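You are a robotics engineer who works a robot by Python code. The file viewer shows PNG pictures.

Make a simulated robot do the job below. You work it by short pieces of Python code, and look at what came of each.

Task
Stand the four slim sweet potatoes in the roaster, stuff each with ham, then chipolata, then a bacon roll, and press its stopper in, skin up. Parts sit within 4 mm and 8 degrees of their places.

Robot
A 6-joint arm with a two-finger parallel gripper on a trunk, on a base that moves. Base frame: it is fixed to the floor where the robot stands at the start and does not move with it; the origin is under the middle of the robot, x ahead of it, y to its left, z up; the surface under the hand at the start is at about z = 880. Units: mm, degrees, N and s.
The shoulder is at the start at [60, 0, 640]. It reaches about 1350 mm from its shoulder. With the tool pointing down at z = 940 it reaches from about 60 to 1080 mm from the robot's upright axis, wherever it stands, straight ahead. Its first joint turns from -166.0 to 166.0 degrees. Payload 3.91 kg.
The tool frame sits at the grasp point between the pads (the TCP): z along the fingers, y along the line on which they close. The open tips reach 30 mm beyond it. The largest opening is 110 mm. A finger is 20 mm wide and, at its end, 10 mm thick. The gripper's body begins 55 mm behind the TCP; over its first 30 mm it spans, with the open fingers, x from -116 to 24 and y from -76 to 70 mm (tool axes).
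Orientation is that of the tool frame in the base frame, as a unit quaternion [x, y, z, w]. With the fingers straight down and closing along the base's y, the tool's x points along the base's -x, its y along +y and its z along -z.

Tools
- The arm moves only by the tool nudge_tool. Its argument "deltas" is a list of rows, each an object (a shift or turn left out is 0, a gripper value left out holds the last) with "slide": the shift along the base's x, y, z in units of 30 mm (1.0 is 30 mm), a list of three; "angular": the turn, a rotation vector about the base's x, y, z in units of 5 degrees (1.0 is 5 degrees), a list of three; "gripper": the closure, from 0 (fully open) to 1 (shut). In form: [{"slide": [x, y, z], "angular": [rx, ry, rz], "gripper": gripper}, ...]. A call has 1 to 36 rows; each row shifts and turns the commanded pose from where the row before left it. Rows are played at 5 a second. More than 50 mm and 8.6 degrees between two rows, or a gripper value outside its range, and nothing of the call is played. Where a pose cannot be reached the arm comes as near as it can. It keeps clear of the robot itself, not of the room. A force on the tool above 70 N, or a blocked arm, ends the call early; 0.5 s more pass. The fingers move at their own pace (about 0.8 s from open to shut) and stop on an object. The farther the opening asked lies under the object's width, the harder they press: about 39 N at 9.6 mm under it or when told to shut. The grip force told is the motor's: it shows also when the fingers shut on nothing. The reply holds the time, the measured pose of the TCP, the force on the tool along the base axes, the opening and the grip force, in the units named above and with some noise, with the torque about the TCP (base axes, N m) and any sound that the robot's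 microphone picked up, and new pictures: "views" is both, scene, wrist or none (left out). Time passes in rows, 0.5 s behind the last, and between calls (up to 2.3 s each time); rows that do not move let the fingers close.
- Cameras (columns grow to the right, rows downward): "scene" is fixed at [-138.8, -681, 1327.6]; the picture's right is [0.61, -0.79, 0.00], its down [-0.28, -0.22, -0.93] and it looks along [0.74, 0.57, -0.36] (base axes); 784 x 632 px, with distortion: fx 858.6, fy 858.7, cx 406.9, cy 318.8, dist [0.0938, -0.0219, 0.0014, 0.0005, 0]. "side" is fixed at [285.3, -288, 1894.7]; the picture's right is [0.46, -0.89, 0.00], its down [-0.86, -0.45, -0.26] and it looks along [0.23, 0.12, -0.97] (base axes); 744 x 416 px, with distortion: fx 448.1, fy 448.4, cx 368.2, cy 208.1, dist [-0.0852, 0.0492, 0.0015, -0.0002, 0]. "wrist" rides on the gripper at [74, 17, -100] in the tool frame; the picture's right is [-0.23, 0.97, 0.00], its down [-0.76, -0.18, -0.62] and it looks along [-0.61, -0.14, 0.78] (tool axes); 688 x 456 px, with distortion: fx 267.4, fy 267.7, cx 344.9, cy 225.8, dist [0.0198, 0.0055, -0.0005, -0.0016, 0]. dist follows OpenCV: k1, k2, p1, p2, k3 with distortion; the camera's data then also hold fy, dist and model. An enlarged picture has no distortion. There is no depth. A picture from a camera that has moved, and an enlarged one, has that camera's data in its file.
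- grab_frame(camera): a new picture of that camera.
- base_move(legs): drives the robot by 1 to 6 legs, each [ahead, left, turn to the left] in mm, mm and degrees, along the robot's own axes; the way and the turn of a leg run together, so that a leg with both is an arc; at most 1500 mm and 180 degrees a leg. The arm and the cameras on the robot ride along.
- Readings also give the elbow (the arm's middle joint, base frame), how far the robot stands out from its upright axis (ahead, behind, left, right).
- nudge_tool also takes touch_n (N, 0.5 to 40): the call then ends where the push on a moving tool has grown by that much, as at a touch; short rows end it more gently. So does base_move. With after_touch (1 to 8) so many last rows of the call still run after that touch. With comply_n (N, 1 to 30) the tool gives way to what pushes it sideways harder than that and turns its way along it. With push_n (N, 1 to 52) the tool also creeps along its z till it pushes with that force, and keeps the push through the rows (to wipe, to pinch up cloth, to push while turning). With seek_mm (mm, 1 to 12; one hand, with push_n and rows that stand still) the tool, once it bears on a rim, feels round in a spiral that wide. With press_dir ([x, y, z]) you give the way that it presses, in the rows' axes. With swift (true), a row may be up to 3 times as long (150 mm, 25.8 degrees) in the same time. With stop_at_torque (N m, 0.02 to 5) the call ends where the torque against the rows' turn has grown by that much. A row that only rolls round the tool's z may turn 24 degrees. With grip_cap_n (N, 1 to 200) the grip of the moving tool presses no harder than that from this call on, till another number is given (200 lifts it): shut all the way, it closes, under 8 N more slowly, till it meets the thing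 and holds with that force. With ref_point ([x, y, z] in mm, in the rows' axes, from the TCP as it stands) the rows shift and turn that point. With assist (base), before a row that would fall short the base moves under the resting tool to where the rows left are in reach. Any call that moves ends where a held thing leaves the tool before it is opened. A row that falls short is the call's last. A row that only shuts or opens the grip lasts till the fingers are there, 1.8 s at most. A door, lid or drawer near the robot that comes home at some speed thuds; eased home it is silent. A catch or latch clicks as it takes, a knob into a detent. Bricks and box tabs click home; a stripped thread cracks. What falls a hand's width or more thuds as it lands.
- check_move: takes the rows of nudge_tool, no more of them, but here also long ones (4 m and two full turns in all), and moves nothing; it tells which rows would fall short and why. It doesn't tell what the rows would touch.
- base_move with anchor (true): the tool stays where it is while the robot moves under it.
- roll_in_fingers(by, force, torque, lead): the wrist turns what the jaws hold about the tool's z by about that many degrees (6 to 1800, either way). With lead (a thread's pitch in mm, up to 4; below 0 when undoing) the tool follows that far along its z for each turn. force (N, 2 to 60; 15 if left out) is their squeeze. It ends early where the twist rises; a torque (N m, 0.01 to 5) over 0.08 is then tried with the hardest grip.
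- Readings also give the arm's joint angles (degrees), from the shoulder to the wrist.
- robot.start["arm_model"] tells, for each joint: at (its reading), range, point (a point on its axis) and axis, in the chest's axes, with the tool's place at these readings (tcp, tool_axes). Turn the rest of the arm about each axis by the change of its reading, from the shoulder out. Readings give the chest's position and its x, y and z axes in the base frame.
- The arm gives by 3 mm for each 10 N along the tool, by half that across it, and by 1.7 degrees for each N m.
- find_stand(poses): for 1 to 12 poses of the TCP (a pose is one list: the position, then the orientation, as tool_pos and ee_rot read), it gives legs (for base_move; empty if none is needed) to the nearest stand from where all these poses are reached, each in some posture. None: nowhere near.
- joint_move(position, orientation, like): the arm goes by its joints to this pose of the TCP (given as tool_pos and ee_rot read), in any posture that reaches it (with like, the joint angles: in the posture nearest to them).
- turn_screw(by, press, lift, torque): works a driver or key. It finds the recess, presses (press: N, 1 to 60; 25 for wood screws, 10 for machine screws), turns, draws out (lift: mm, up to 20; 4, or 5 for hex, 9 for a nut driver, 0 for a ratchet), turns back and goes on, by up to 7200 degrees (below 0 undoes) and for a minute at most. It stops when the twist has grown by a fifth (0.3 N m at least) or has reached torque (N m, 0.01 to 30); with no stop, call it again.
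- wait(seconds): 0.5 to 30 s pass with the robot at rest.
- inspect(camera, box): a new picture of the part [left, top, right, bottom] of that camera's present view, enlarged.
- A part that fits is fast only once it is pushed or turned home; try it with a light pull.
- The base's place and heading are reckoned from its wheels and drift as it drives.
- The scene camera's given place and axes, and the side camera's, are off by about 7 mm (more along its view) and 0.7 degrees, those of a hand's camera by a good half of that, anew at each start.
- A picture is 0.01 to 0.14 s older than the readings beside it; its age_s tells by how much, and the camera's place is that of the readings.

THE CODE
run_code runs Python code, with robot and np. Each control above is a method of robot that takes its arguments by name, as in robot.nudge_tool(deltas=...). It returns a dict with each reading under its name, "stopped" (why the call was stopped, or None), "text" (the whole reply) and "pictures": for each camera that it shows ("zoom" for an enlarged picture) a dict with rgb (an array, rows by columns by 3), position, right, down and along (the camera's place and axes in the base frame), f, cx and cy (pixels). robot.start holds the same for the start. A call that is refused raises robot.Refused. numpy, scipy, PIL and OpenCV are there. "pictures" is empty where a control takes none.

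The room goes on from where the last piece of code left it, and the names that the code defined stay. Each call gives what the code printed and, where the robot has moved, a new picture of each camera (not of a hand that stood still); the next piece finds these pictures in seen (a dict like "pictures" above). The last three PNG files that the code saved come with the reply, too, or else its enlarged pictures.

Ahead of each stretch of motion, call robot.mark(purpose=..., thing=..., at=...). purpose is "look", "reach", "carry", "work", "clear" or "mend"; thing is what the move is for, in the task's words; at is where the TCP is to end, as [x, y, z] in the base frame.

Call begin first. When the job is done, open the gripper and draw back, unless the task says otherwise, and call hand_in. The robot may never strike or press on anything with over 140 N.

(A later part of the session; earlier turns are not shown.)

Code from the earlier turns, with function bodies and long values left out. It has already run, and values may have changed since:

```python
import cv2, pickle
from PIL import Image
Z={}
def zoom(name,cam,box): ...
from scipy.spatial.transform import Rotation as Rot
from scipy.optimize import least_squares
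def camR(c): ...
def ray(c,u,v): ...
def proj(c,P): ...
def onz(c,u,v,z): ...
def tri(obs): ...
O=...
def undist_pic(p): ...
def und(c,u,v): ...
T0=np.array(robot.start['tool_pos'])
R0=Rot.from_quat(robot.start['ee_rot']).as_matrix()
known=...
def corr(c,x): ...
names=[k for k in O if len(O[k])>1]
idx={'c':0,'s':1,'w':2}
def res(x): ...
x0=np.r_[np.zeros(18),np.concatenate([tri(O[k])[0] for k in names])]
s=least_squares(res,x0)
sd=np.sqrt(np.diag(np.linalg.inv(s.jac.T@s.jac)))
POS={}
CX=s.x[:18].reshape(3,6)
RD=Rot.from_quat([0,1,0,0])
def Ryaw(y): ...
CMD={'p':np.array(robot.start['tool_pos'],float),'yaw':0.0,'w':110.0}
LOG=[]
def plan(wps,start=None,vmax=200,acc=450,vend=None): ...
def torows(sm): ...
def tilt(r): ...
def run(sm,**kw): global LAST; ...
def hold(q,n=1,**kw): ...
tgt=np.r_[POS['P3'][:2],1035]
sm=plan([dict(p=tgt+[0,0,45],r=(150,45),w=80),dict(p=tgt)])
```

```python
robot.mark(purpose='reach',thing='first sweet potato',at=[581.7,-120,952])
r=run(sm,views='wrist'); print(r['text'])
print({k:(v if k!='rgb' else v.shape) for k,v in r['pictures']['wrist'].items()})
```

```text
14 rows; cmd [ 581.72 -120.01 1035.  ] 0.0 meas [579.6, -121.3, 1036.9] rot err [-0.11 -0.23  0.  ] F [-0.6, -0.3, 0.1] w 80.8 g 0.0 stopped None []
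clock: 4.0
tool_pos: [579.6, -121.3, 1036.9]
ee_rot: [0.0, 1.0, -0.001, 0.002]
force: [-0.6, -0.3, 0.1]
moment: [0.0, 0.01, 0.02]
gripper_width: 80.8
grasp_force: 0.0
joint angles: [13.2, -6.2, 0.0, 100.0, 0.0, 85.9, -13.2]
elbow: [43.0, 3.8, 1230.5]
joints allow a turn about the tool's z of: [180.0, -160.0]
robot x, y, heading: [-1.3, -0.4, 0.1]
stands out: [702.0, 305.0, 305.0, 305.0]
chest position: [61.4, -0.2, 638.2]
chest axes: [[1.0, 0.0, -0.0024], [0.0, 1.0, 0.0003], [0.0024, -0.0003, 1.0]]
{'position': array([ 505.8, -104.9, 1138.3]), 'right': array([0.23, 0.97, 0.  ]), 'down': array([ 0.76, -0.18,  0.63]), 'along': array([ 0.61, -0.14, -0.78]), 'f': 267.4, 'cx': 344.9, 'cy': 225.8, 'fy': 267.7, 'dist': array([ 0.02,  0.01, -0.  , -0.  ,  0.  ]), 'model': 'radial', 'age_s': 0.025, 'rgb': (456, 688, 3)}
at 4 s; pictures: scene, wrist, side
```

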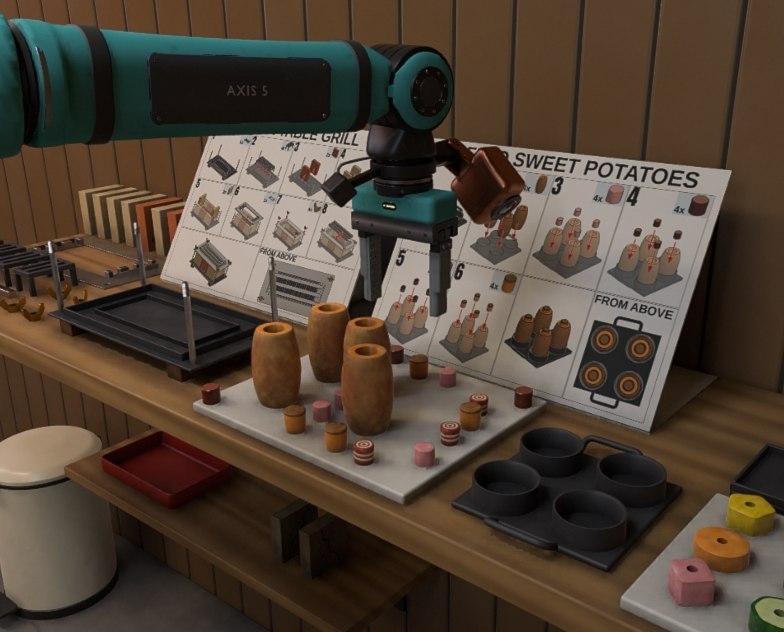

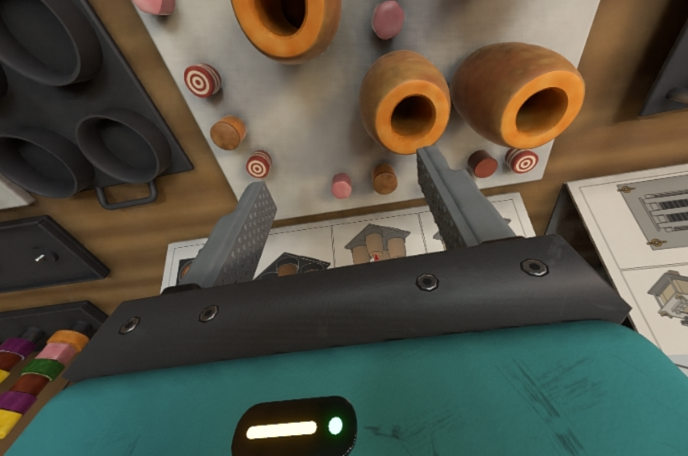

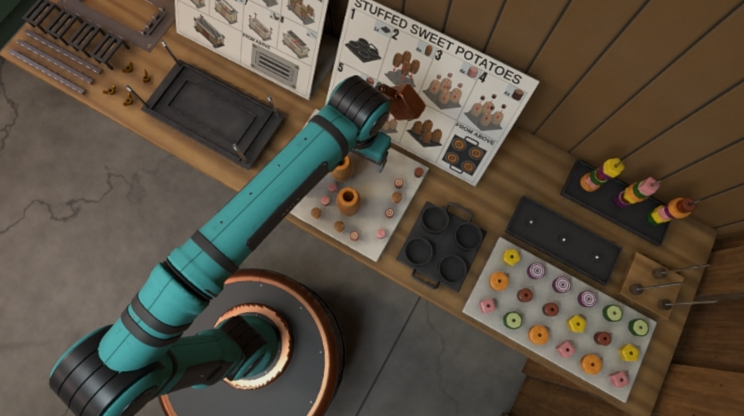

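```python
zoom('w1A','wrist',[340,30,600,200])
zoom('w1B','wrist',[170,50,410,210])
zoom('c1A','scene',[290,230,480,400])
```

```text
w1A (452, 688, 3) 719.6 13.1 519.7 2.69 times; it has an f, cx and cy of its own
w1B (452, 688, 3) 764.9 497.9 496.6 2.86 times; it has an f, cx and cy of its own
c1A (636, 784, 3) 3216.8 473.7 332.3 3.75 times; it has an f, cx and cy of its own
at 4 s; pictures: 028_zoom.png, 029_zoom.png, 030_zoom.png
```

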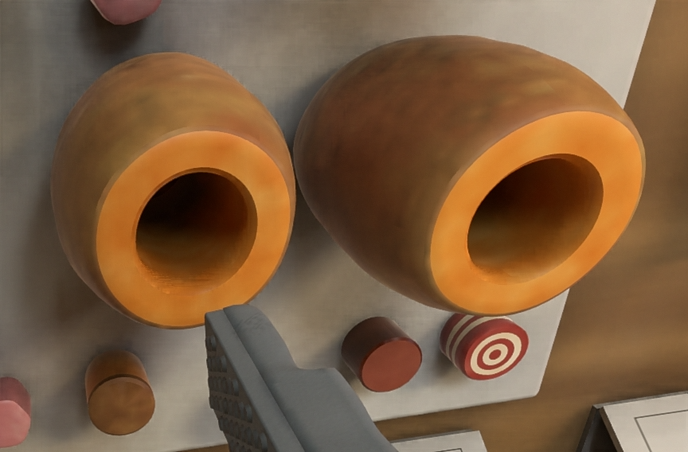

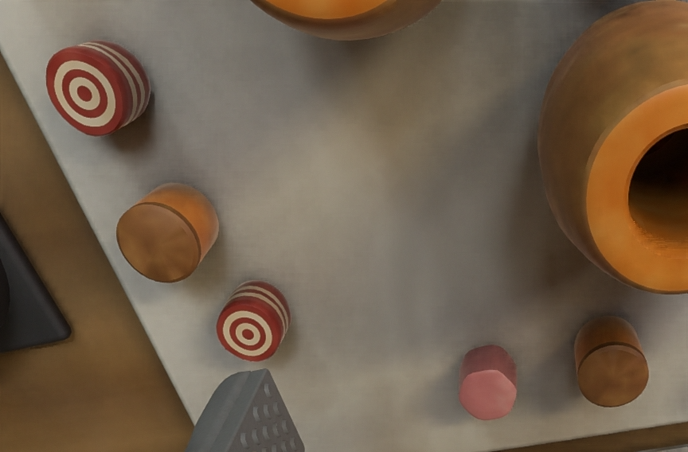

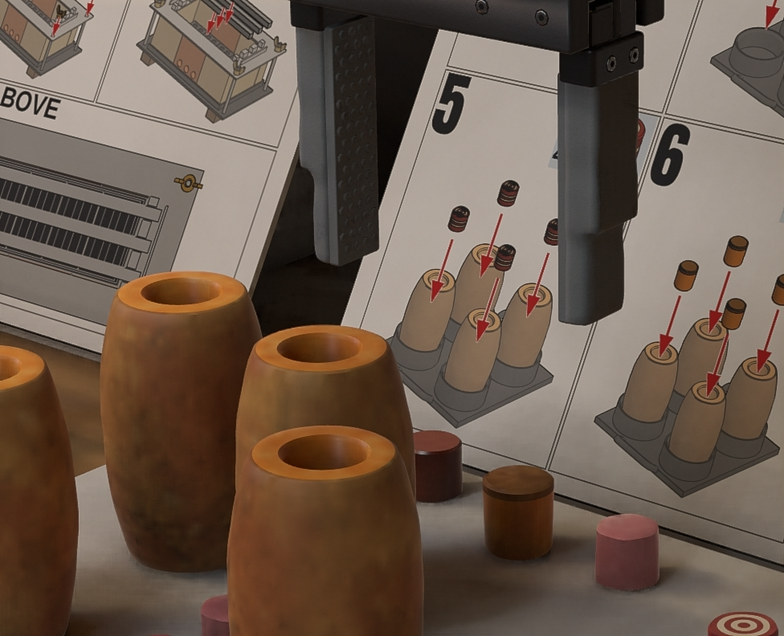

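```python
from scipy.ndimage import map_coordinates, gaussian_filter, gaussian_filter1d
np.set_printoptions(precision=2)
for rr in [robot.start,LAST]:
    c=rr['pictures']['wrist']; Rt=Rot.from_quat(rr['ee_rot']).as_matrix()
    with np.printoptions(precision=4): print((Rt.T@camR(c)).T, Rt.T@(c['position']-np.array(rr['tool_pos'])))
def projd(c,P):
    q=(np.atleast_2d(P)-c['position'])@camR(c)
    if 'dist' not in c: return proj(c,P)
    K,D=undist_pic(c); return cv2.projectPoints(q.astype(float),np.zeros(3),np.zeros(3),K,D)[0][:,0]
def rect(c,P,half,res=0.1):
    g=np.arange(-half,half+1e-6,res); X,Y=np.meshgrid(-g,-g,indexing='ij')  # up=+x, left=+y
    uv=projd(c,np.c_[X.ravel()+P[0],Y.ravel()+P[1],np.full(X.size,P[2])]).astype(np.float32)
    return cv2.remap(np.ascontiguousarray(c['rgb']),uv[:,0].reshape(X.shape),uv[:,1].reshape(X.shape),cv2.INTER_CUBIC)
def edgefit(c,P,r0,win=(4,1.5,0.7),feat=None,sign=0,fixr=False,amask=None):
    im=c['rgb'].astype(float); H,W=im.shape[:2]
    ims=[gaussian_filter(im[...,k],0.8) for k in range(3)] if feat is None else [gaussian_filter(feat(im),0.8)]
    cx,cy,r=P[0],P[1],r0; A=np.radians(np.arange(0,360,3.0))
    if amask is not None: A=A[amask(A)]
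    for w in win:
        rs=r+np.arange(-w,w+1e-6,0.04)
        X=cx+np.outer(np.cos(A),rs);Y=cy+np.outer(np.sin(A),rs)
        uv=projd(c,np.c_[X.ravel(),Y.ravel(),np.full(X.size,P[2])])
        ok=((uv[:,0]>2)&(uv[:,0]<W-3)&(uv[:,1]>2)&(uv[:,1]<H-3)).reshape(X.shape).all(1)
        G=[gaussian_filter1d(map_coordinates(i,[uv[:,1],uv[:,0]],order=1,mode='nearest').reshape(X.shape),3,axis=1,order=1,mode='nearest') for i in ims]
        g=np.sqrt(sum(x**2 for x in G)) if sign==0 else sign*G[0]
        j=g.argmax(1); ok&=(j>0)&(j<len(rs)-1)
        ex=X[np.arange(len(A)),j][ok];ey=Y[np.arange(len(A)),j][ok]
        if len(ex)<10: return None
        s=least_squares(lambda p:np.r_[np.hypot(ex-p[0],ey-p[1])-(r0 if fixr else p[2]),(p[2]-r0)*.01],[cx,cy,r],loss='soft_l1' if w>2 else 'cauchy',f_scale=0.15)
        cx,cy,r=s.x
    e=np.hypot(ex-cx,ey-cy)-r
    return dict(P=np.array([cx,cy,P[2]]),r=r,inl=float((abs(e)<0.25).sum()/len(A)),pts=np.c_[ex,ey])
def tile(c,fits,half,size=260,label=''):
    P=fits[0]['P']; res=2*half/size; im=rect(c,P,half,res)[:size,:size].copy()
    for f in fits:
        for a in np.radians(np.arange(0,360,10)):
            x=f['P'][0]+f['r']*np.cos(a);y=f['P'][1]+f['r']*np.sin(a)
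            cv2.circle(im,(int(round((P[1]-y+half)/res)),int(round((P[0]-x+half)/res))),0,(0,255,255),-1)
    cv2.putText(im,label,(3,14),0,0.5,(0,255,0),1); return im
def sheet(ts,name='t.png',n=4):
    ts=list(ts); n=min(n,len(ts))
    while len(ts)%n: ts.append(np.zeros_like(ts[0]))
    Image.fromarray(np.vstack([np.hstack(ts[i:i+n]) for i in range(0,len(ts),n)])).save(name)
orange=lambda im: im[...,0]+0.5*im[...,1]-1.5*im[...,2]
cw=corr(Z['w1A'],CX[2]); POS['P3old']=POS['P3'].copy()
POS['P3']=onz(cw,196,228,980.2); print(POS['P3'], onz(corr(Z['c1A'],CX[0]),320,349,980.2))
ts=[]
for k,n in [('P3','w1A'),('P2','w1A'),('P2','w0B'),('P3old','w0B'),('P1','w0A'),('P3','c1A'),('P2','c1A'),('P4','c1A'),('P1','cA'),('P1','sA'),('P2','sA'),('P4','sD')]:
    c=corr(Z[n],CX[idx[n[0]]]); f=edgefit(c,POS[k],20.5,feat=orange,sign=-1); g=edgefit(c,f['P'],12.5,win=(1.5,.7),feat=orange,sign=1)
    print(k,n,f['P'],round(f['r'],2),round(f['inl'],2),g['P'],round(g['r'],2),round(g['inl'],2)); ts.append(tile(c,[f,g],26,label=k+' '+n))
sheet(ts)
```

```text
[[-0.2269  0.9739  0.    ]
 [-0.7615 -0.1774 -0.6234]
 [-0.6071 -0.1415  0.7819]] [  74.3049   16.4    -102.3516]
[[-0.2274  0.9738 -0.0014]
 [-0.7622 -0.1789 -0.6222]
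 [-0.6061 -0.1404  0.7829]] [  73.3937   16.1969 -101.727 ]
[563.72 -76.6  980.2 ] [564.22 -76.76 980.2 ]
P3 w1A [565.23 -77.57 980.2 ] 19.89 0.84 [565.1  -76.74 980.2 ] 12.57 0.64
P2 w1A [577.64  -9.1  980.32] 19.87 0.99 [577.89  -8.79 980.32] 12.8 0.73
P2 w0B [578.34  -7.7  980.32] 20.02 0.96 [578.77  -7.67 980.32] 13.01 0.78
P3old w0B [ 582.42 -120.71  980.24] 20.09 0.94 [ 582.24 -120.32  980.24] 13.05 0.7
P1 w0A [491.19  -4.51 980.18] 20.04 0.8 [491.15  -4.99 980.18] 12.86 0.75
P3 c1A [565.49 -75.88 980.2 ] 20.13 0.79 [565.36 -75.38 980.2 ] 13.01 0.65
P2 c1A [578.04  -6.97 980.32] 20.11 0.87 [578.58  -6.65 980.32] 13.02 0.64
P4 c1A [ 501.8  -130.18  980.17] 20.05 0.9 [ 502.21 -130.28  980.17] 13.09 0.76
P1 cA [490.83  -3.6  980.18] 20.12 0.81 [491.    -3.98 980.18] 13.06 0.8
P1 sA [490.88  -3.88 980.18] 20.07 0.78 [490.62  -3.92 980.18] 12.53 0.74
P2 sA [577.98  -7.   980.32] 20.1 0.89 [578.28  -6.57 980.32] 12.59 0.76
P4 sD [ 501.93 -130.22  980.17] 20.06 0.88 [ 502.1  -129.99  980.17] 12.5 0.72
at 4 s; pictures: t.png
```

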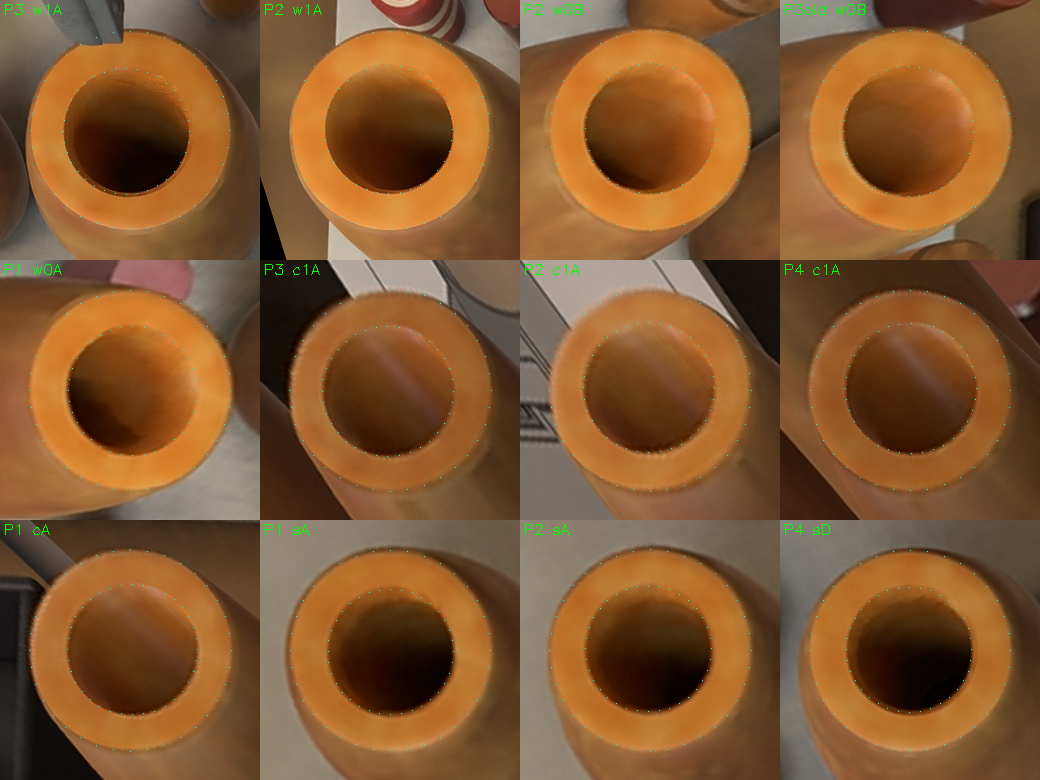

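```python
FULL={}
def full(cam):
    FULL[cam]=robot.grab_frame(camera=cam)['pictures'][cam]; return FULL[cam]
def shot(name,cam,P,rad,cfun,depth=0):
    c=cfun(FULL[cam]); A=np.radians(np.arange(0,360,20))
    pts=np.vstack([np.c_[P[0]+rad*np.cos(A),P[1]+rad*np.sin(A),np.full(len(A),P[2]-d)] for d in (0,depth)])
    if ((pts-c['position'])@c['along']).min()<20: return None
    uv=projd(c,pts); H,W=c['rgb'].shape[:2]; m=projd(c,P)[0]
    if not(0<m[0]<W and 0<m[1]<H): return None
    lo=uv.min(0);hi=uv.max(0);ce=(lo+hi)/2;h=np.maximum((hi-lo)/2,[W/13,H/13])
    box=[int(max(0,ce[0]-h[0])),int(max(0,ce[1]-h[1])),int(min(W,ce[0]+h[0])),int(min(H,ce[1]+h[1]))]
    Z[name]=robot.inspect(camera=cam,box=box)['pictures']['zoom']; return cfun(Z[name])
full('wrist'); ts=[]
for k in ['B1','B2','B3','S1','S2','C2','H1','H4']:
    c=shot('w1'+k,'wrist',POS[k],16,lambda c:corr(c,CX[2]),20)
    f=edgefit(c,POS[k],10.3,win=(3,1.2,.6)); print(k,f['P'],POS[k],round(f['r'],2),round(f['inl'],2)); ts.append(tile(c,[f],20,label=k))
for k in ['R1','R2','R3']:
    c=shot('w1'+k,'wrist',POS[k],38,lambda c:corr(c,CX[2]),0)
    f=edgefit(c,POS[k],32.5,win=(3,1.2,.6)); print(k,f['P'],POS[k],round(f['r'],2),round(f['inl'],2)); ts.append(np.clip(tile(c,[f],40,label=k)*2.5,0,255).astype(np.uint8))
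sheet(ts)
zoom('w1F1','wrist',[380,130,490,205]); zoom('w1F2','wrist',[205,165,315,240])
Image.fromarray(np.hstack([Z['w1F2']['rgb'],Z['w1F1']['rgb']])).save('f.png')
```

```text
B1 [652.32  32.51 909.55] [652.89  32.75 909.55] 8.95 0.66
B2 [ 602.21 -205.9   909.55] [ 602.72 -206.44  909.55] 9.45 0.52
B3 [ 527.95 -217.57  909.64] [ 527.93 -219.14  909.64] 10.23 0.68
S1 [641.88 -94.89 914.53] [642.13 -93.2  914.53] 11.63 0.93
S2 [ 568.41 -218.81  914.53] [ 568.54 -217.5   914.53] 11.63 0.9
C2 [650.11  -2.22 908.9 ] [649.27  -0.88 908.9 ] 9.73 0.8
H1 [ 643.05 -137.56  908.68] [ 642.96 -136.1   908.68] 9.88 0.73
H4 [523.11 -76.83 908.79] [522.97 -74.96 908.79] 10.13 0.71
R1 [ 564.32 -319.58  906.24] [ 563.65 -318.63  906.24] 30.53 0.56
R2 [ 562.28 -405.26  906.22] [ 562.05 -403.76  906.22] 31.43 0.98
R3 [ 478.7  -318.72  906.17] [ 478.49 -317.34  906.17] 31.43 0.57
w1F1 (452, 688, 3) 1618.1 -199.6 577.0 6.05 times; it has an f, cx and cy of its own
w1F2 (452, 688, 3) 1616.4 853.4 366.5 6.04 times; it has an f, cx and cy of its own
at 4 s; pictures: t.png, f.png
```

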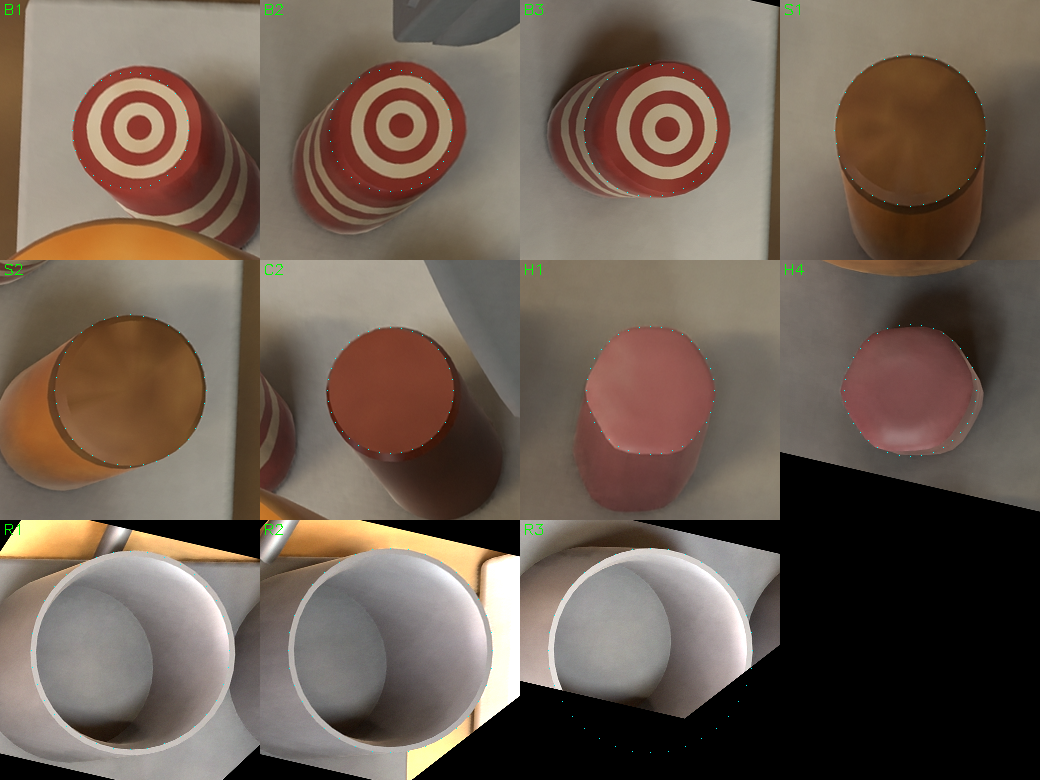

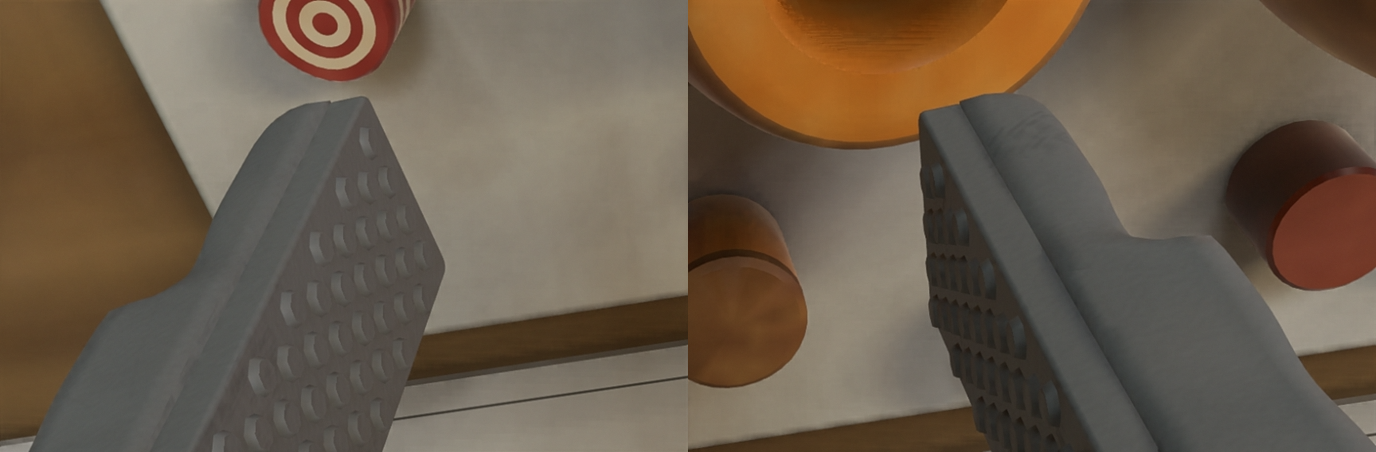

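```python
az=np.radians(13.115); tl=np.radians(38.5)
RM=np.array([[-np.sin(az),np.cos(az),0],[-np.cos(az)*np.cos(tl),-np.sin(az)*np.cos(tl),-np.sin(tl)],[-np.cos(az)*np.sin(tl),-np.sin(az)*np.sin(tl),np.cos(tl)]]).T
PM=np.array([74,17.2,-100.])
def rv(v): return Rot.from_rotvec(np.radians(v)).as_matrix()
def toolof(c):
    Rt=camR(c)@RM.T; return np.array(c['position'])-Rt@PM, Rt
def wcam(c,m,sp=np.zeros(6)):
    pt,Rt=toolof(c); pt=pt+sp[:3]; Rt=rv(sp[3:])@Rt
    d=dict(c); d['position']=pt+Rt@(PM+m[:3]); d['right'],d['down'],d['along']=(Rt@rv(m[3:])@RM).T; return d
CAL={'c':CX[0].copy(),'s':CX[1].copy(),'m':np.array([-4,1.2,1.2,.16,-.11,-.22])}
STOP={0:dict(c=Z['w0'],sp=np.array([0,.8,-2.5,0,0,0]),cmd=np.array(robot.start['tool_pos']),meas=robot.start['tool_pos']),1:dict(c=FULL['wrist'],sp=np.array([0,2,-2.5,0,0,0.]),cmd=CMD['p'].copy(),meas=LAST['tool_pos'])}
PSTOP={n:int(n[1]) for n in Z if n[0]=='w'}
def cam(n): return wcam(Z[n],CAL['m'],STOP[PSTOP[n]]['sp']) if n[0]=='w' else corr(Z[n],CAL[n[0]])
gray=lambda im: im.mean(2)
def ringfit(c,P,search=4):
    res=0.1; im=rect(c,P,9+search,res)[...,1].astype(np.float32)
    g=np.arange(-9,9.001,res); rr=np.hypot(*np.meshgrid(g,g)); T=(((rr>1.95)&(rr<3.95))|((rr>5.9)&(rr<7.9))).astype(np.float32)
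    m=cv2.matchTemplate(im,gaussian_filter(T,2),cv2.TM_CCOEFF_NORMED); i,j=np.unravel_index(m.argmax(),m.shape)
    Q=np.array([P[0]+search-i*res,P[1]+search-j*res,P[2]])
    return edgefit(c,Q,7.9,win=(.8,.5),feat=lambda im:im[...,1],sign=-1)
def cupfit(c,P,search=4):
    res=0.15; im=np.minimum(rect(c,P,34.5+search,res).mean(2),100).astype(np.float32)
    im=np.clip(im-cv2.morphologyEx(cv2.GaussianBlur(im,(0,0),1.5),cv2.MORPH_OPEN,cv2.getStructuringElement(cv2.MORPH_ELLIPSE,(21,21))),0,10)
    g=np.arange(-34.5,34.501,res); rr=np.hypot(*np.meshgrid(g,g)); T=np.exp(-((rr-30.75)/.7)**2).astype(np.float32)
    m=cv2.matchTemplate(im,T,cv2.TM_CCORR); i,j=np.unravel_index(m.argmax(),m.shape)
    Q=np.array([P[0]+search-i*res,P[1]+search-j*res,P[2]])
    return edgefit(c,Q,31.5,win=(.8,.6))
def meas(k,c,P,w=3):
    if k[0]=='P': return edgefit(c,P,20.05,win=(w+1,1.5,.7),feat=orange,sign=-1)
    if k[0]=='B': return ringfit(c,P,w+1)
    if k[0]=='R': return cupfit(c,P,w+1)
    if k[0]=='S': return edgefit(c,P,11.65,win=(w-.5,1,.6))
    if k[0]=='C': return edgefit(c,P,9.75,win=(w-.5,1,.6))
    if k[0]=='H': return edgefit(c,P,10,win=(w-.5,1.2,.8))
OBS=[]; ts=[]
def addobs(k,n,minl=0.55,w=3):
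    c=cam(n); f=meas(k,c,POS[k],w)
    if f is None: print(k,n,'none'); return
    ok=f['inl']>=minl
    print(k,n,f['P'][:2],'d',(f['P']-POS[k])[:2],'r',round(f['r'],2),'inl',round(f['inl'],2),'' if ok else 'SKIP')
    if ok: OBS.append(dict(k=k,n=n,uv=proj(c,f['P'])[0],ar=f['r']/(c['position'][2]-f['P'][2])))
    t=tile(c,[f],{'P':26,'R':38}.get(k[0],17),size=200,label=k+' '+n); ts.append(np.clip(t*2.2,0,255).astype(np.uint8) if k[0]=='R' else t); return f
POS['P3']=np.array([565.3,-76.2,980.2])
for k,ns in {'P1':['w0A','cA','sA'],'P2':['w0B','w1A','cA','sA'],'P3':['w1A','c1A'],'P3old':['w0B','cB','sA'],'P4':['w0A','c1A','sD'],
 'B1':['sA','w1B1'],'B2':['sD','cB','w1B2'],'B3':['sD','cB','w1B3'],'B4':['sD','cB'],'R1':['sC','cC','w1R1'],'R2':['sC','cC','w1R2'],'R3':['sC','cC','w1R3'],'R4':['sC','cC']}.items():
    for n in ns: addobs(k,n,0.45)
sheet(ts,n=7)
```

```text
P1 w0A [491.14  -4.48] d [ 0.42 -0.44] r 20.04 inl 0.82 
P1 cA [490.84  -3.6 ] d [0.12 0.44] r 20.12 inl 0.81 
P1 sA [490.88  -3.89] d [0.17 0.15] r 20.07 inl 0.78 
P2 w0B [578.29  -7.68] d [ 0.59 -0.39] r 20.02 inl 0.97 
P2 w1A [577.59  -7.9 ] d [-0.11 -0.61] r 19.88 inl 0.99 
P2 cA [578.    -7.01] d [0.31 0.27] r 20.12 inl 0.85 
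P2 sA [577.97  -7.  ] d [0.28 0.29] r 20.1 inl 0.89 
P3 w1A [565.18 -76.38] d [-0.12 -0.18] r 19.9 inl 0.83 
P3 c1A [565.49 -75.88] d [0.19 0.32] r 20.13 inl 0.76 
P3old w0B [ 582.37 -120.67] d [ 0.65 -0.66] r 20.08 inl 0.96 
P3old cB [ 581.89 -119.87] d [0.18 0.14] r 20.11 inl 0.75 
P3old sA [ 581.82 -119.84] d [0.1  0.17] r 20.13 inl 0.78 
P4 w0A [ 502.09 -130.75] d [-0.05 -0.34] r 20.2 inl 0.56 
P4 c1A [ 501.8  -130.18] d [-0.34  0.24] r 20.05 inl 0.89 
P4 sD [ 501.93 -130.22] d [-0.21  0.2 ] r 20.06 inl 0.91 
B1 sA [652.83  33.43] d [-0.06  0.68] r 7.89 inl 1.0 
B1 w1B1 [652.56  32.54] d [-0.33 -0.21] r 7.82 inl 1.0 
B2 sD [ 602.36 -206.55] d [-0.36 -0.11] r 7.91 inl 1.0 
B2 cB [ 602.16 -206.99] d [-0.56 -0.55] r 7.9 inl 1.0 
B2 w1B2 [ 602.67 -206.39] d [-0.06  0.05] r 7.81 inl 1.0 
B3 sD [ 527.68 -219.28] d [-0.25 -0.14] r 7.89 inl 1.0 
B3 cB [ 527.28 -219.81] d [-0.65 -0.68] r 7.88 inl 1.0 
B3 w1B3 [ 528.33 -218.93] d [0.4  0.21] r 7.79 inl 1.0 
B4 sD [ 443.79 -172.89] d [-0.18  0.03] r 7.88 inl 1.0 
B4 cB [ 443.35 -173.23] d [-0.62 -0.32] r 7.89 inl 1.0 
R1 sC [ 562.97 -318.4 ] d [-0.69  0.22] r 31.45 inl 0.95 
R1 cC [ 564.23 -318.08] d [0.58 0.54] r 31.52 inl 0.94 
R1 w1R1 [ 563.53 -319.1 ] d [-0.12 -0.47] r 31.44 inl 0.99 
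R2 sC [ 561.52 -403.18] d [-0.53  0.58] r 31.44 inl 1.0 
R2 cC [ 562.72 -403.15] d [0.67 0.6 ] r 31.51 inl 0.93 
R2 w1R2 [ 562.23 -404.06] d [ 0.18 -0.3 ] r 31.43 inl 0.98 
R3 sC [ 478.15 -317.05] d [-0.34  0.29] r 31.44 inl 1.0 
R3 cC [ 479.19 -316.63] d [0.7 0.7] r 31.53 inl 0.93 
R3 w1R3 [ 478.42 -316.58] d [-0.07  0.75] r 30.58 inl 0.38 SKIP
R4 sC [ 476.74 -401.79] d [-0.42  0.46] r 31.42 inl 0.99 
R4 cC [ 477.75 -401.69] d [0.59 0.55] r 31.54 inl 0.99
at 4 s; pictures: t.png
```

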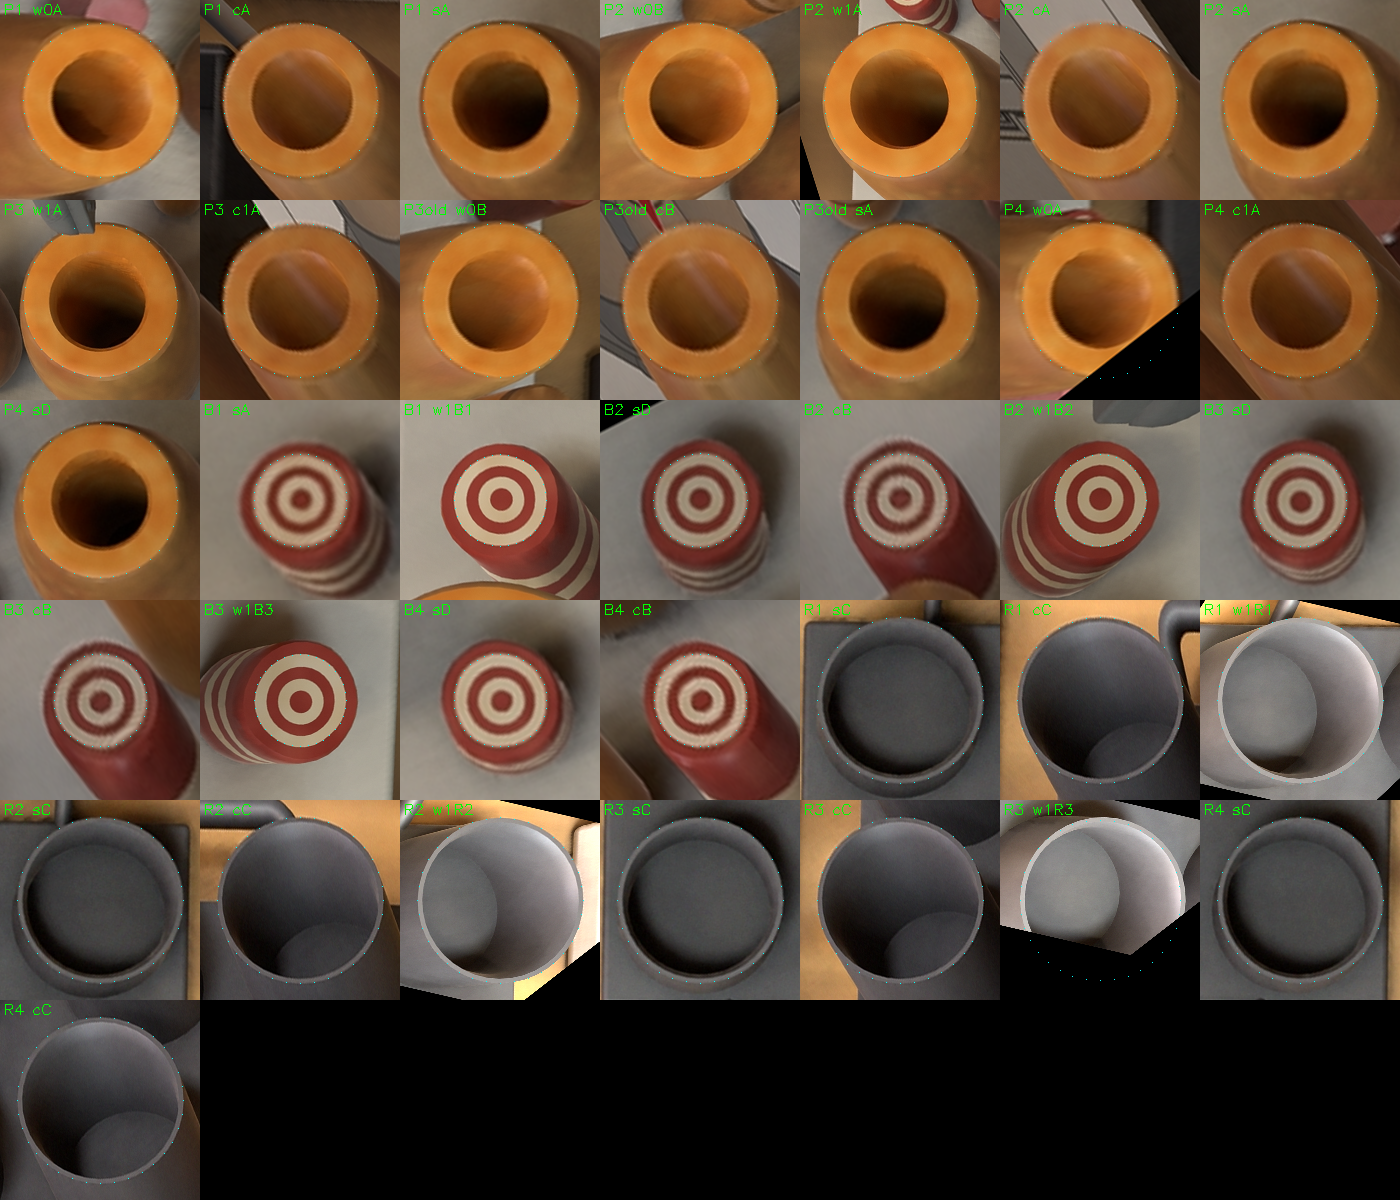

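```python
FING=[('cF2',0,219,490,(10,1,0),109.9),('cF2',0,297,478,(-10,1,0),109.9),('cF2',0,555,541,(10,-1,0),109.9),
('w0F1',0,175,79,(10,1,0),109.9),('w0F1',0,176,200,(-10,1,0),109.9),('w0F2',0,426,55,(10,-1,0),109.9),('w0F2',0,477,152,(-10,-1,0),109.9),
('w1F2',1,366,95,(10,-1,0),80.8),('w1F2',1,447,268,(-10,-1,0),80.8),('w1F1',1,232,112,(10,1,0),80.8),('w1F1',1,244,325,(-10,1,0),80.8),
('c1A',1,332,265,(10,1,0),80.8),('c1A',1,379,250,(-10,1,0),80.8),('c1A',1,559,319,(10,-1,0),80.8)]
RAD={'P':20.0,'B':7.85,'R':31.5,'Q':20.0,'S':11.65,'C':9.75,'H':10}
def ba(verbose=True):
    ks=sorted({o['k'] for o in OBS}); st=sorted(STOP); grp=sorted({k[0] for k in ks})
    def unpack(x):
        d={'c':x[0:6],'s':x[6:12],'m':x[12:18],'bias':x[18:21],'pad':x[21:23]}; i=23
        d['sp']={s:x[i+6*j:i+6*j+6] for j,s in enumerate(st)}; i+=6*len(st)
        d['z']=dict(zip(grp,x[i:i+len(grp)])); i+=len(grp)
        d['r']=dict(zip(grp,x[i:i+len(grp)])); i+=len(grp)
        d['P']={k:np.r_[x[i+2*j:i+2*j+2],d['z'][k[0]]] for j,k in enumerate(ks)}; return d
    x0=np.r_[CAL['c'],CAL['s'],CAL['m'],CAL.get('bias',[0,1,-2]),CAL.get('pad',[0,0]),np.concatenate([STOP[s]['sp'] for s in st]),[next(POS[k][2] for k in ks if k[0]==g) for g in grp],[RAD[g] for g in grp],np.concatenate([POS[k][:2] for k in ks])]
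    TT={s:toolof(STOP[s]['c']) for s in st}; FX={a:(np.array(Z[a+'0']['position']),camR(Z[a+'0'])) for a in 'cs'}
    def res(x,parts=False):
        d=unpack(x); r=[];rf=[]
        T={s:(TT[s][0]+d['sp'][s][:3],rv(d['sp'][s][3:])@TT[s][1]) for s in st}; Rm=rv(d['m'][3:])@RM
        C={s:(T[s][0]+T[s][1]@(PM+d['m'][:3]),T[s][1]@Rm) for s in st}
        for a in 'cs': C[a]=(FX[a][0]+d[a][:3],rv(d[a][3:])@FX[a][1])
        def err(n,P,uv):
            p,R=C[PSTOP[n] if n[0]=='w' else n[0]]; q=(P-p)@R; z=Z[n]
            return q[:2]-(np.array(uv)-[z['cx'],z['cy']])/z['f']*q[2], p
        for o in OBS:
            P=d['P'][o['k']]; e,p=err(o['n'],P,o['uv']); r+=list(e/(0.12 if o['k'][0] in 'PBRQ' else .4))
            r.append((o['ar']*(p[2]-P[2])-d['r'][o['k'][0]])/(0.06 if o['n'][0]=='w' and o['k'][0] in 'PBRQ' else .5))
        for n,s,u,v,(fx,sg,ex),w in FING:
            P=T[s][0]+T[s][1]@np.array([fx+np.sign(fx)*d['pad'][1],sg*(w/2+ex+d['pad'][0]),30]); rf+=list(err(n,P,(u,v))[0]/(0.25 if n[0]=='w' else .45))
        rp=list(d['c']/[5,5,5,.45,.45,.45])+list(d['s']/[5,5,5,.45,.45,.45])+list(d['m']/[3,3,3,.25,.25,.25])+list(d['pad']/.5)
        for s in st:
            rp+=list((d['sp'][s][:3]-d['bias'])/0.8)+list(d['sp'][s][3:]/.12)+list((T[s][0]-STOP[s]['meas'])/1.0)
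        if 'Q' in grp: rp.append((d['r']['Q']-d['r']['P'])/.02)
        if parts: return np.array(r).reshape(-1,3),np.array(rf).reshape(-1,2),T
        return np.r_[r,rf,rp]
    s=least_squares(res,x0,loss='soft_l1',f_scale=2); d=unpack(s.x); sd=unpack(np.sqrt(np.diag(np.linalg.pinv(s.jac.T@s.jac))))
    for a in ['c','s','m','bias','pad']: CAL[a]=d[a].copy()
    for q in st: STOP[q]['sp']=d['sp'][q].copy()
    POS.update(d['P']); RAD.update(d['r']); r,rf,T=res(s.x,True)
    print('cost',round(s.cost,1),'rms',r.std(0),rf.std(0),'m',d['m'],'+-',sd['m'],'bias',d['bias'],'pad',d['pad'])
    if verbose:
        print({g:(round(d['z'][g],2),round(d['r'][g],2)) for g in grp})
        for q in st: print('stop',q,'sp',d['sp'][q],'true-cmd',T[q][0]-STOP[q]['cmd'],'true-meas',T[q][0]-STOP[q]['meas'])
        print({k:np.round(POS[k][:2],1).tolist() for k in ks})
    for o,e in zip(OBS,r):
        if abs(e).max()>3.5: print('outlier',o['k'],o['n'],e)
ba()
```

```text
cost 23.8 rms [0.17 0.25 0.44] [1.12 1.02] m [-3.56  1.05 -0.48  0.11  0.07 -0.32] +- [0.34 0.28 0.4  0.08 0.11 0.09] bias [-0.21  0.84 -2.16] pad [ 0.84 -0.08]
{'B': (np.float64(910.22), np.float64(7.87)), 'P': (np.float64(980.96), np.float64(20.13)), 'R': (np.float64(908.16), np.float64(31.49))}
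stop 0 sp [-0.33  0.75 -2.46 -0.01  0.02 -0.  ] true-cmd [-0.53 -0.07 -0.03] true-meas [-0.53 -0.07 -0.03]
stop 1 sp [-0.09  0.93 -1.87  0.    0.01 -0.04] true-cmd [-1.62 -1.25  1.73] true-meas [ 0.5   0.04 -0.17]
{'B1': [652.0, 32.5], 'B2': [602.1, -207.8], 'B3': [527.3, -220.7], 'B4': [443.1, -174.4], 'P1': [489.9, -5.0], 'P2': [577.2, -7.9], 'P3': [564.6, -77.1], 'P3old': [581.4, -120.8], 'P4': [501.2, -131.4], 'R1': [562.5, -320.0], 'R2': [561.3, -404.9], 'R3': [477.6, -318.8], 'R4': [476.4, -403.6]}
at 4 s; pictures: none, as the robot has not moved
```

```python
def newstop():
    global SID
    SID=max(STOP)+1; c=full('wrist'); STOP[SID]=dict(c=c,sp=np.r_[CAL['bias'],0,0,0],cmd=CMD['p'].copy(),meas=LAST['tool_pos'],yaw=CMD['yaw'],w=LAST['gripper_width']); return SID
def wshot(k,P=None,rad=None,depth=0):
    n='w%d_%s'%(SID,k); PSTOP[n]=SID
    c=shot(n,'wrist',POS[k] if P is None else P,rad or {'P':27,'Q':27,'R':38}.get(k[0],17),lambda c:wcam(c,CAL['m'],STOP[SID]['sp']),depth)
    return n if c is not None else None
def look(ks,minl=.55):
    global ts
    ts=[]
    for k in ks:
        n=wshot(k)
        if n: addobs(k,n,minl)
    if ts: sheet(ts,n=6)
def truepose(s=None):
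    s=SID if s is None else s; p,R=toolof(STOP[s]['c']); sp=STOP[s]['sp']; return p+sp[:3], rv(sp[3:])@R
OFF=np.array([-1.6,-1.2,1.7])
robot.mark(purpose='reach',thing='first sweet potato',at=[564.6,-77.1,952])
r=run(plan([dict(p=np.r_[POS['P3'][:2],1024]-OFF,yaw=40,w=78)]))
newstop(); look(['P3','P2','B1','B2','B3','R1','R2'])
```

```text
6 rows; cmd [ 566.25  -75.9  1022.3 ] 40.0 meas [565.5, -77.0, 1025.9] rot err [0.1  0.4  0.13] F [0.5, 0.2, 0.5] w 78.1 g 0.1 stopped None []
P3 w2_P3 [564.24 -76.78] d [-0.41  0.32] r 19.93 inl 0.99 
P2 w2_P2 [576.79  -7.95] d [-0.4  -0.03] r 19.85 inl 0.71 
B1 w2_B1 [651.28  32.62] d [-0.73  0.12] r 7.85 inl 0.86 
B2 w2_B2 [ 601.86 -206.98] d [-0.19  0.87] r 7.81 inl 1.0
at 6 s; pictures: scene, wrist, side, t.png
```

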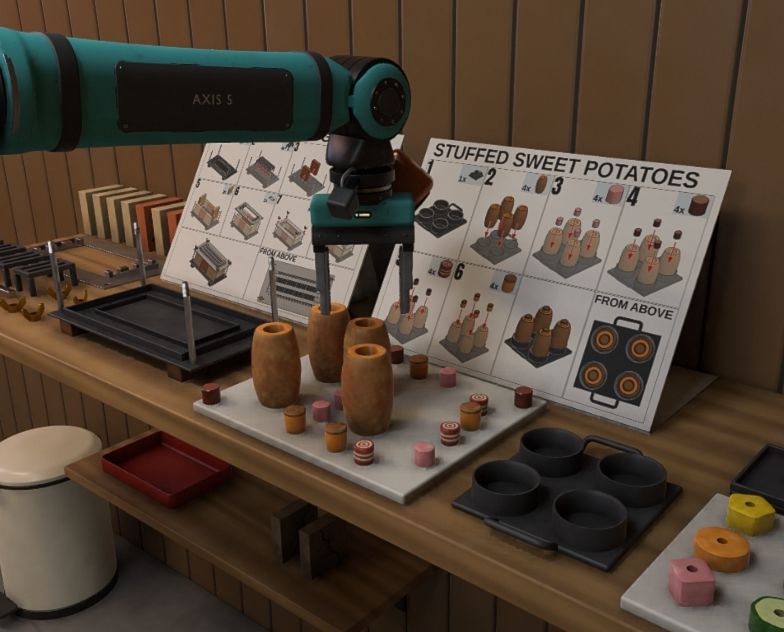

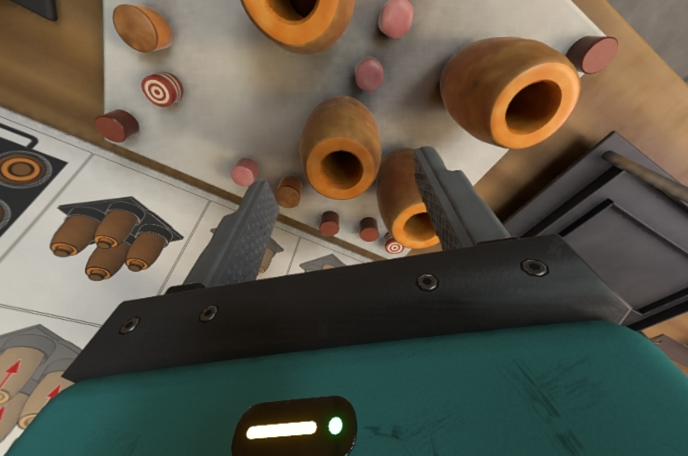

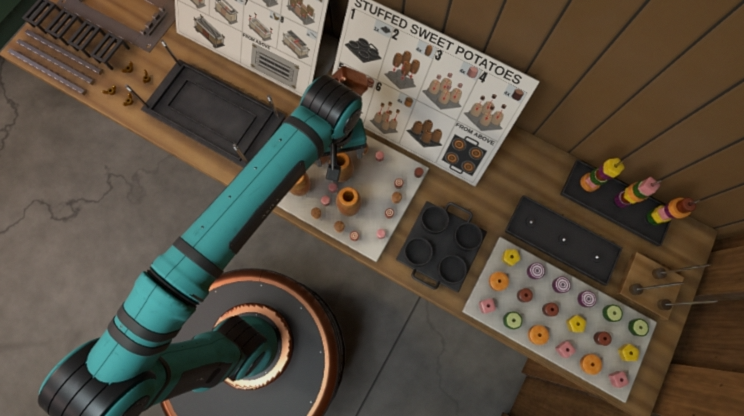

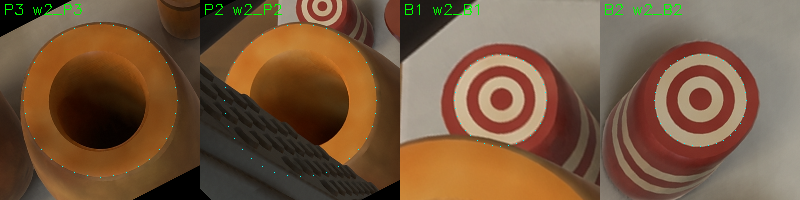

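```python
look(['P1','P4'],.4)
zoom('c2F','scene',[300,235,430,340])
ba()
p,R=truepose(); print(p, R.T@(POS['P3']-p))
for q in [(10,39+.8,30),(-10,39.8,30),(10,-39.8,30),(-10,-39.8,30)]: print(q,proj(cam('c2F'),p+R@np.array(q)))
Image.fromarray(Z['c2F']['rgb']).save('f.png')
```

```text
P1 w2_P1 [489.37  -4.98] d [-0.51  0.01] r 20.15 inl 0.72 
c2F (636, 784, 3) 5184.5 644.6 506.9 6.04 times; it has an f, cx and cy of its own
cost 34.3 rms [0.34 0.34 0.76] [1.14 1.02] m [-3.62  1.15 -0.34  0.14  0.06 -0.3 ] +- [0.31 0.26 0.38 0.08 0.09 0.09] bias [ 0.27  0.56 -1.67] pad [ 0.8  -0.09]
{'B': (np.float64(910.39), np.float64(7.86)), 'P': (np.float64(981.25), np.float64(20.1)), 'R': (np.float64(908.36), np.float64(31.48))}
stop 0 sp [-0.05  0.56 -2.18  0.01  0.01  0.03] true-cmd [-0.25 -0.27  0.25] true-meas [-0.25 -0.27  0.25]
stop 1 sp [ 0.41  0.82 -1.59  0.01 -0.01 -0.02] true-cmd [-1.13 -1.37  2.01] true-meas [ 0.99 -0.07  0.11]
stop 2 sp [ 0.44  0.29 -1.24 -0.03  0.01 -0.06] true-cmd [-1.45 -0.8   3.01] true-meas [-0.7   0.29 -0.59]
{'B1': [652.6, 32.3], 'B2': [602.7, -208.0], 'B3': [527.9, -220.9], 'B4': [443.6, -174.6], 'P1': [490.3, -5.2], 'P2': [577.7, -8.2], 'P3': [565.2, -77.2], 'P3old': [581.8, -121.0], 'P4': [501.6, -131.6], 'R1': [563.1, -320.2], 'R2': [561.9, -405.1], 'R3': [478.1, -319.0], 'R4': [476.9, -403.9]}
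[ 564.8   -76.71 1025.31] [-0.12 -0.82 44.05]
(10, 39.8, 30) [[177.89 483.27]]
(-10, 39.8, 30) [[182.38 447.59]]
(10, -39.8, 30) [[604.62 475.47]]
(-10, -39.8, 30) [[600.99 440.04]]
at 6 s; pictures: t.png, f.png
```

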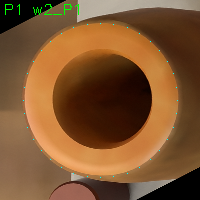

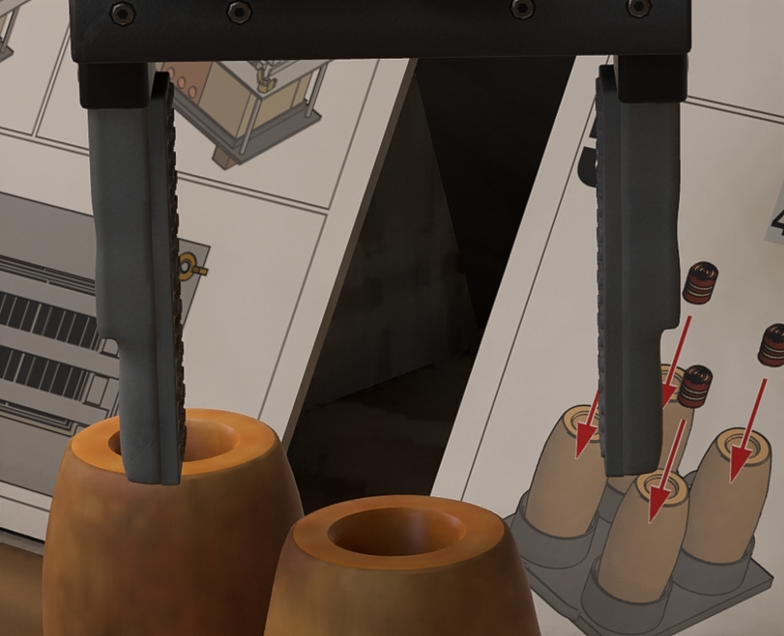

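```python
FING+=[('c2F',2,179,485.5,(10,1,0),78.1),('c2F',2,606.5,477,(10,-1,0),78.1)]
def upd_off():
    global OFF
    OFF=truepose()[0]-STOP[SID]['cmd']; return OFF
upd_off()
g=np.r_[POS['P3'][:2],953]-OFF
sm=plan([dict(p=g,v=120)]); sm+=hold(sm[-1],1)+hold(sm[-1],1,w=0)
r=run(sm,grip_cap_n=20)
assert r['stopped'] is None and 48<r['gripper_width']<60
robot.mark(purpose='carry',thing='first sweet potato',at=[562,-405,950])
sm=plan([dict(p=g+[0,0,60],r=(35,25)),dict(p=np.array([590,-130,1014])-OFF,r=(30,80)),dict(p=np.r_[POS['R2'][:2],1012]-OFF,r=(70,25)),dict(p=np.r_[POS['R2'][:2],985]-OFF)],vmax=180)
r=run(sm)
newstop(); look(['R1','R2','R3','R4','B2','B3'],.45)
```

```text
7 rows; cmd [566.61 -76.44 949.99] 40.0 meas [565.2, -78.6, 952.2] rot err [ 0.11  0.04 -0.12] F [0.7, 0.7, -1.0] w 55.1 g 19.1 stopped None []
15 rows; cmd [ 563.33 -404.34  981.99] 40.0 meas [561.9, -407.6, 985.2] rot err [ 0.11  0.04 -0.12] F [0.2, -0.7, -1.8] w 55.1 g 18.1 stopped None []
R1 w3_R1 [ 562.52 -321.75] d [-0.6  -1.51] r 31.36 inl 0.78 
R2 w3_R2 [ 561.11 -406.24] d [-0.77 -1.1 ] r 31.32 inl 0.76 
R3 w3_R3 [ 477.88 -320.53] d [-0.27 -1.52] r 31.27 inl 0.97 
R4 w3_R4 [ 476.55 -404.93] d [-0.39 -1.05] r 31.28 inl 0.54 
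B2 w3_B2 [ 606.26 -206.9 ] d [3.56 1.12] r 7.86 inl 0.53 
B3 w3_B3 [ 527.53 -222.79] d [-0.39 -1.89] r 7.82 inl 1.0
at 12 s; pictures: scene, wrist, side, t.png
```

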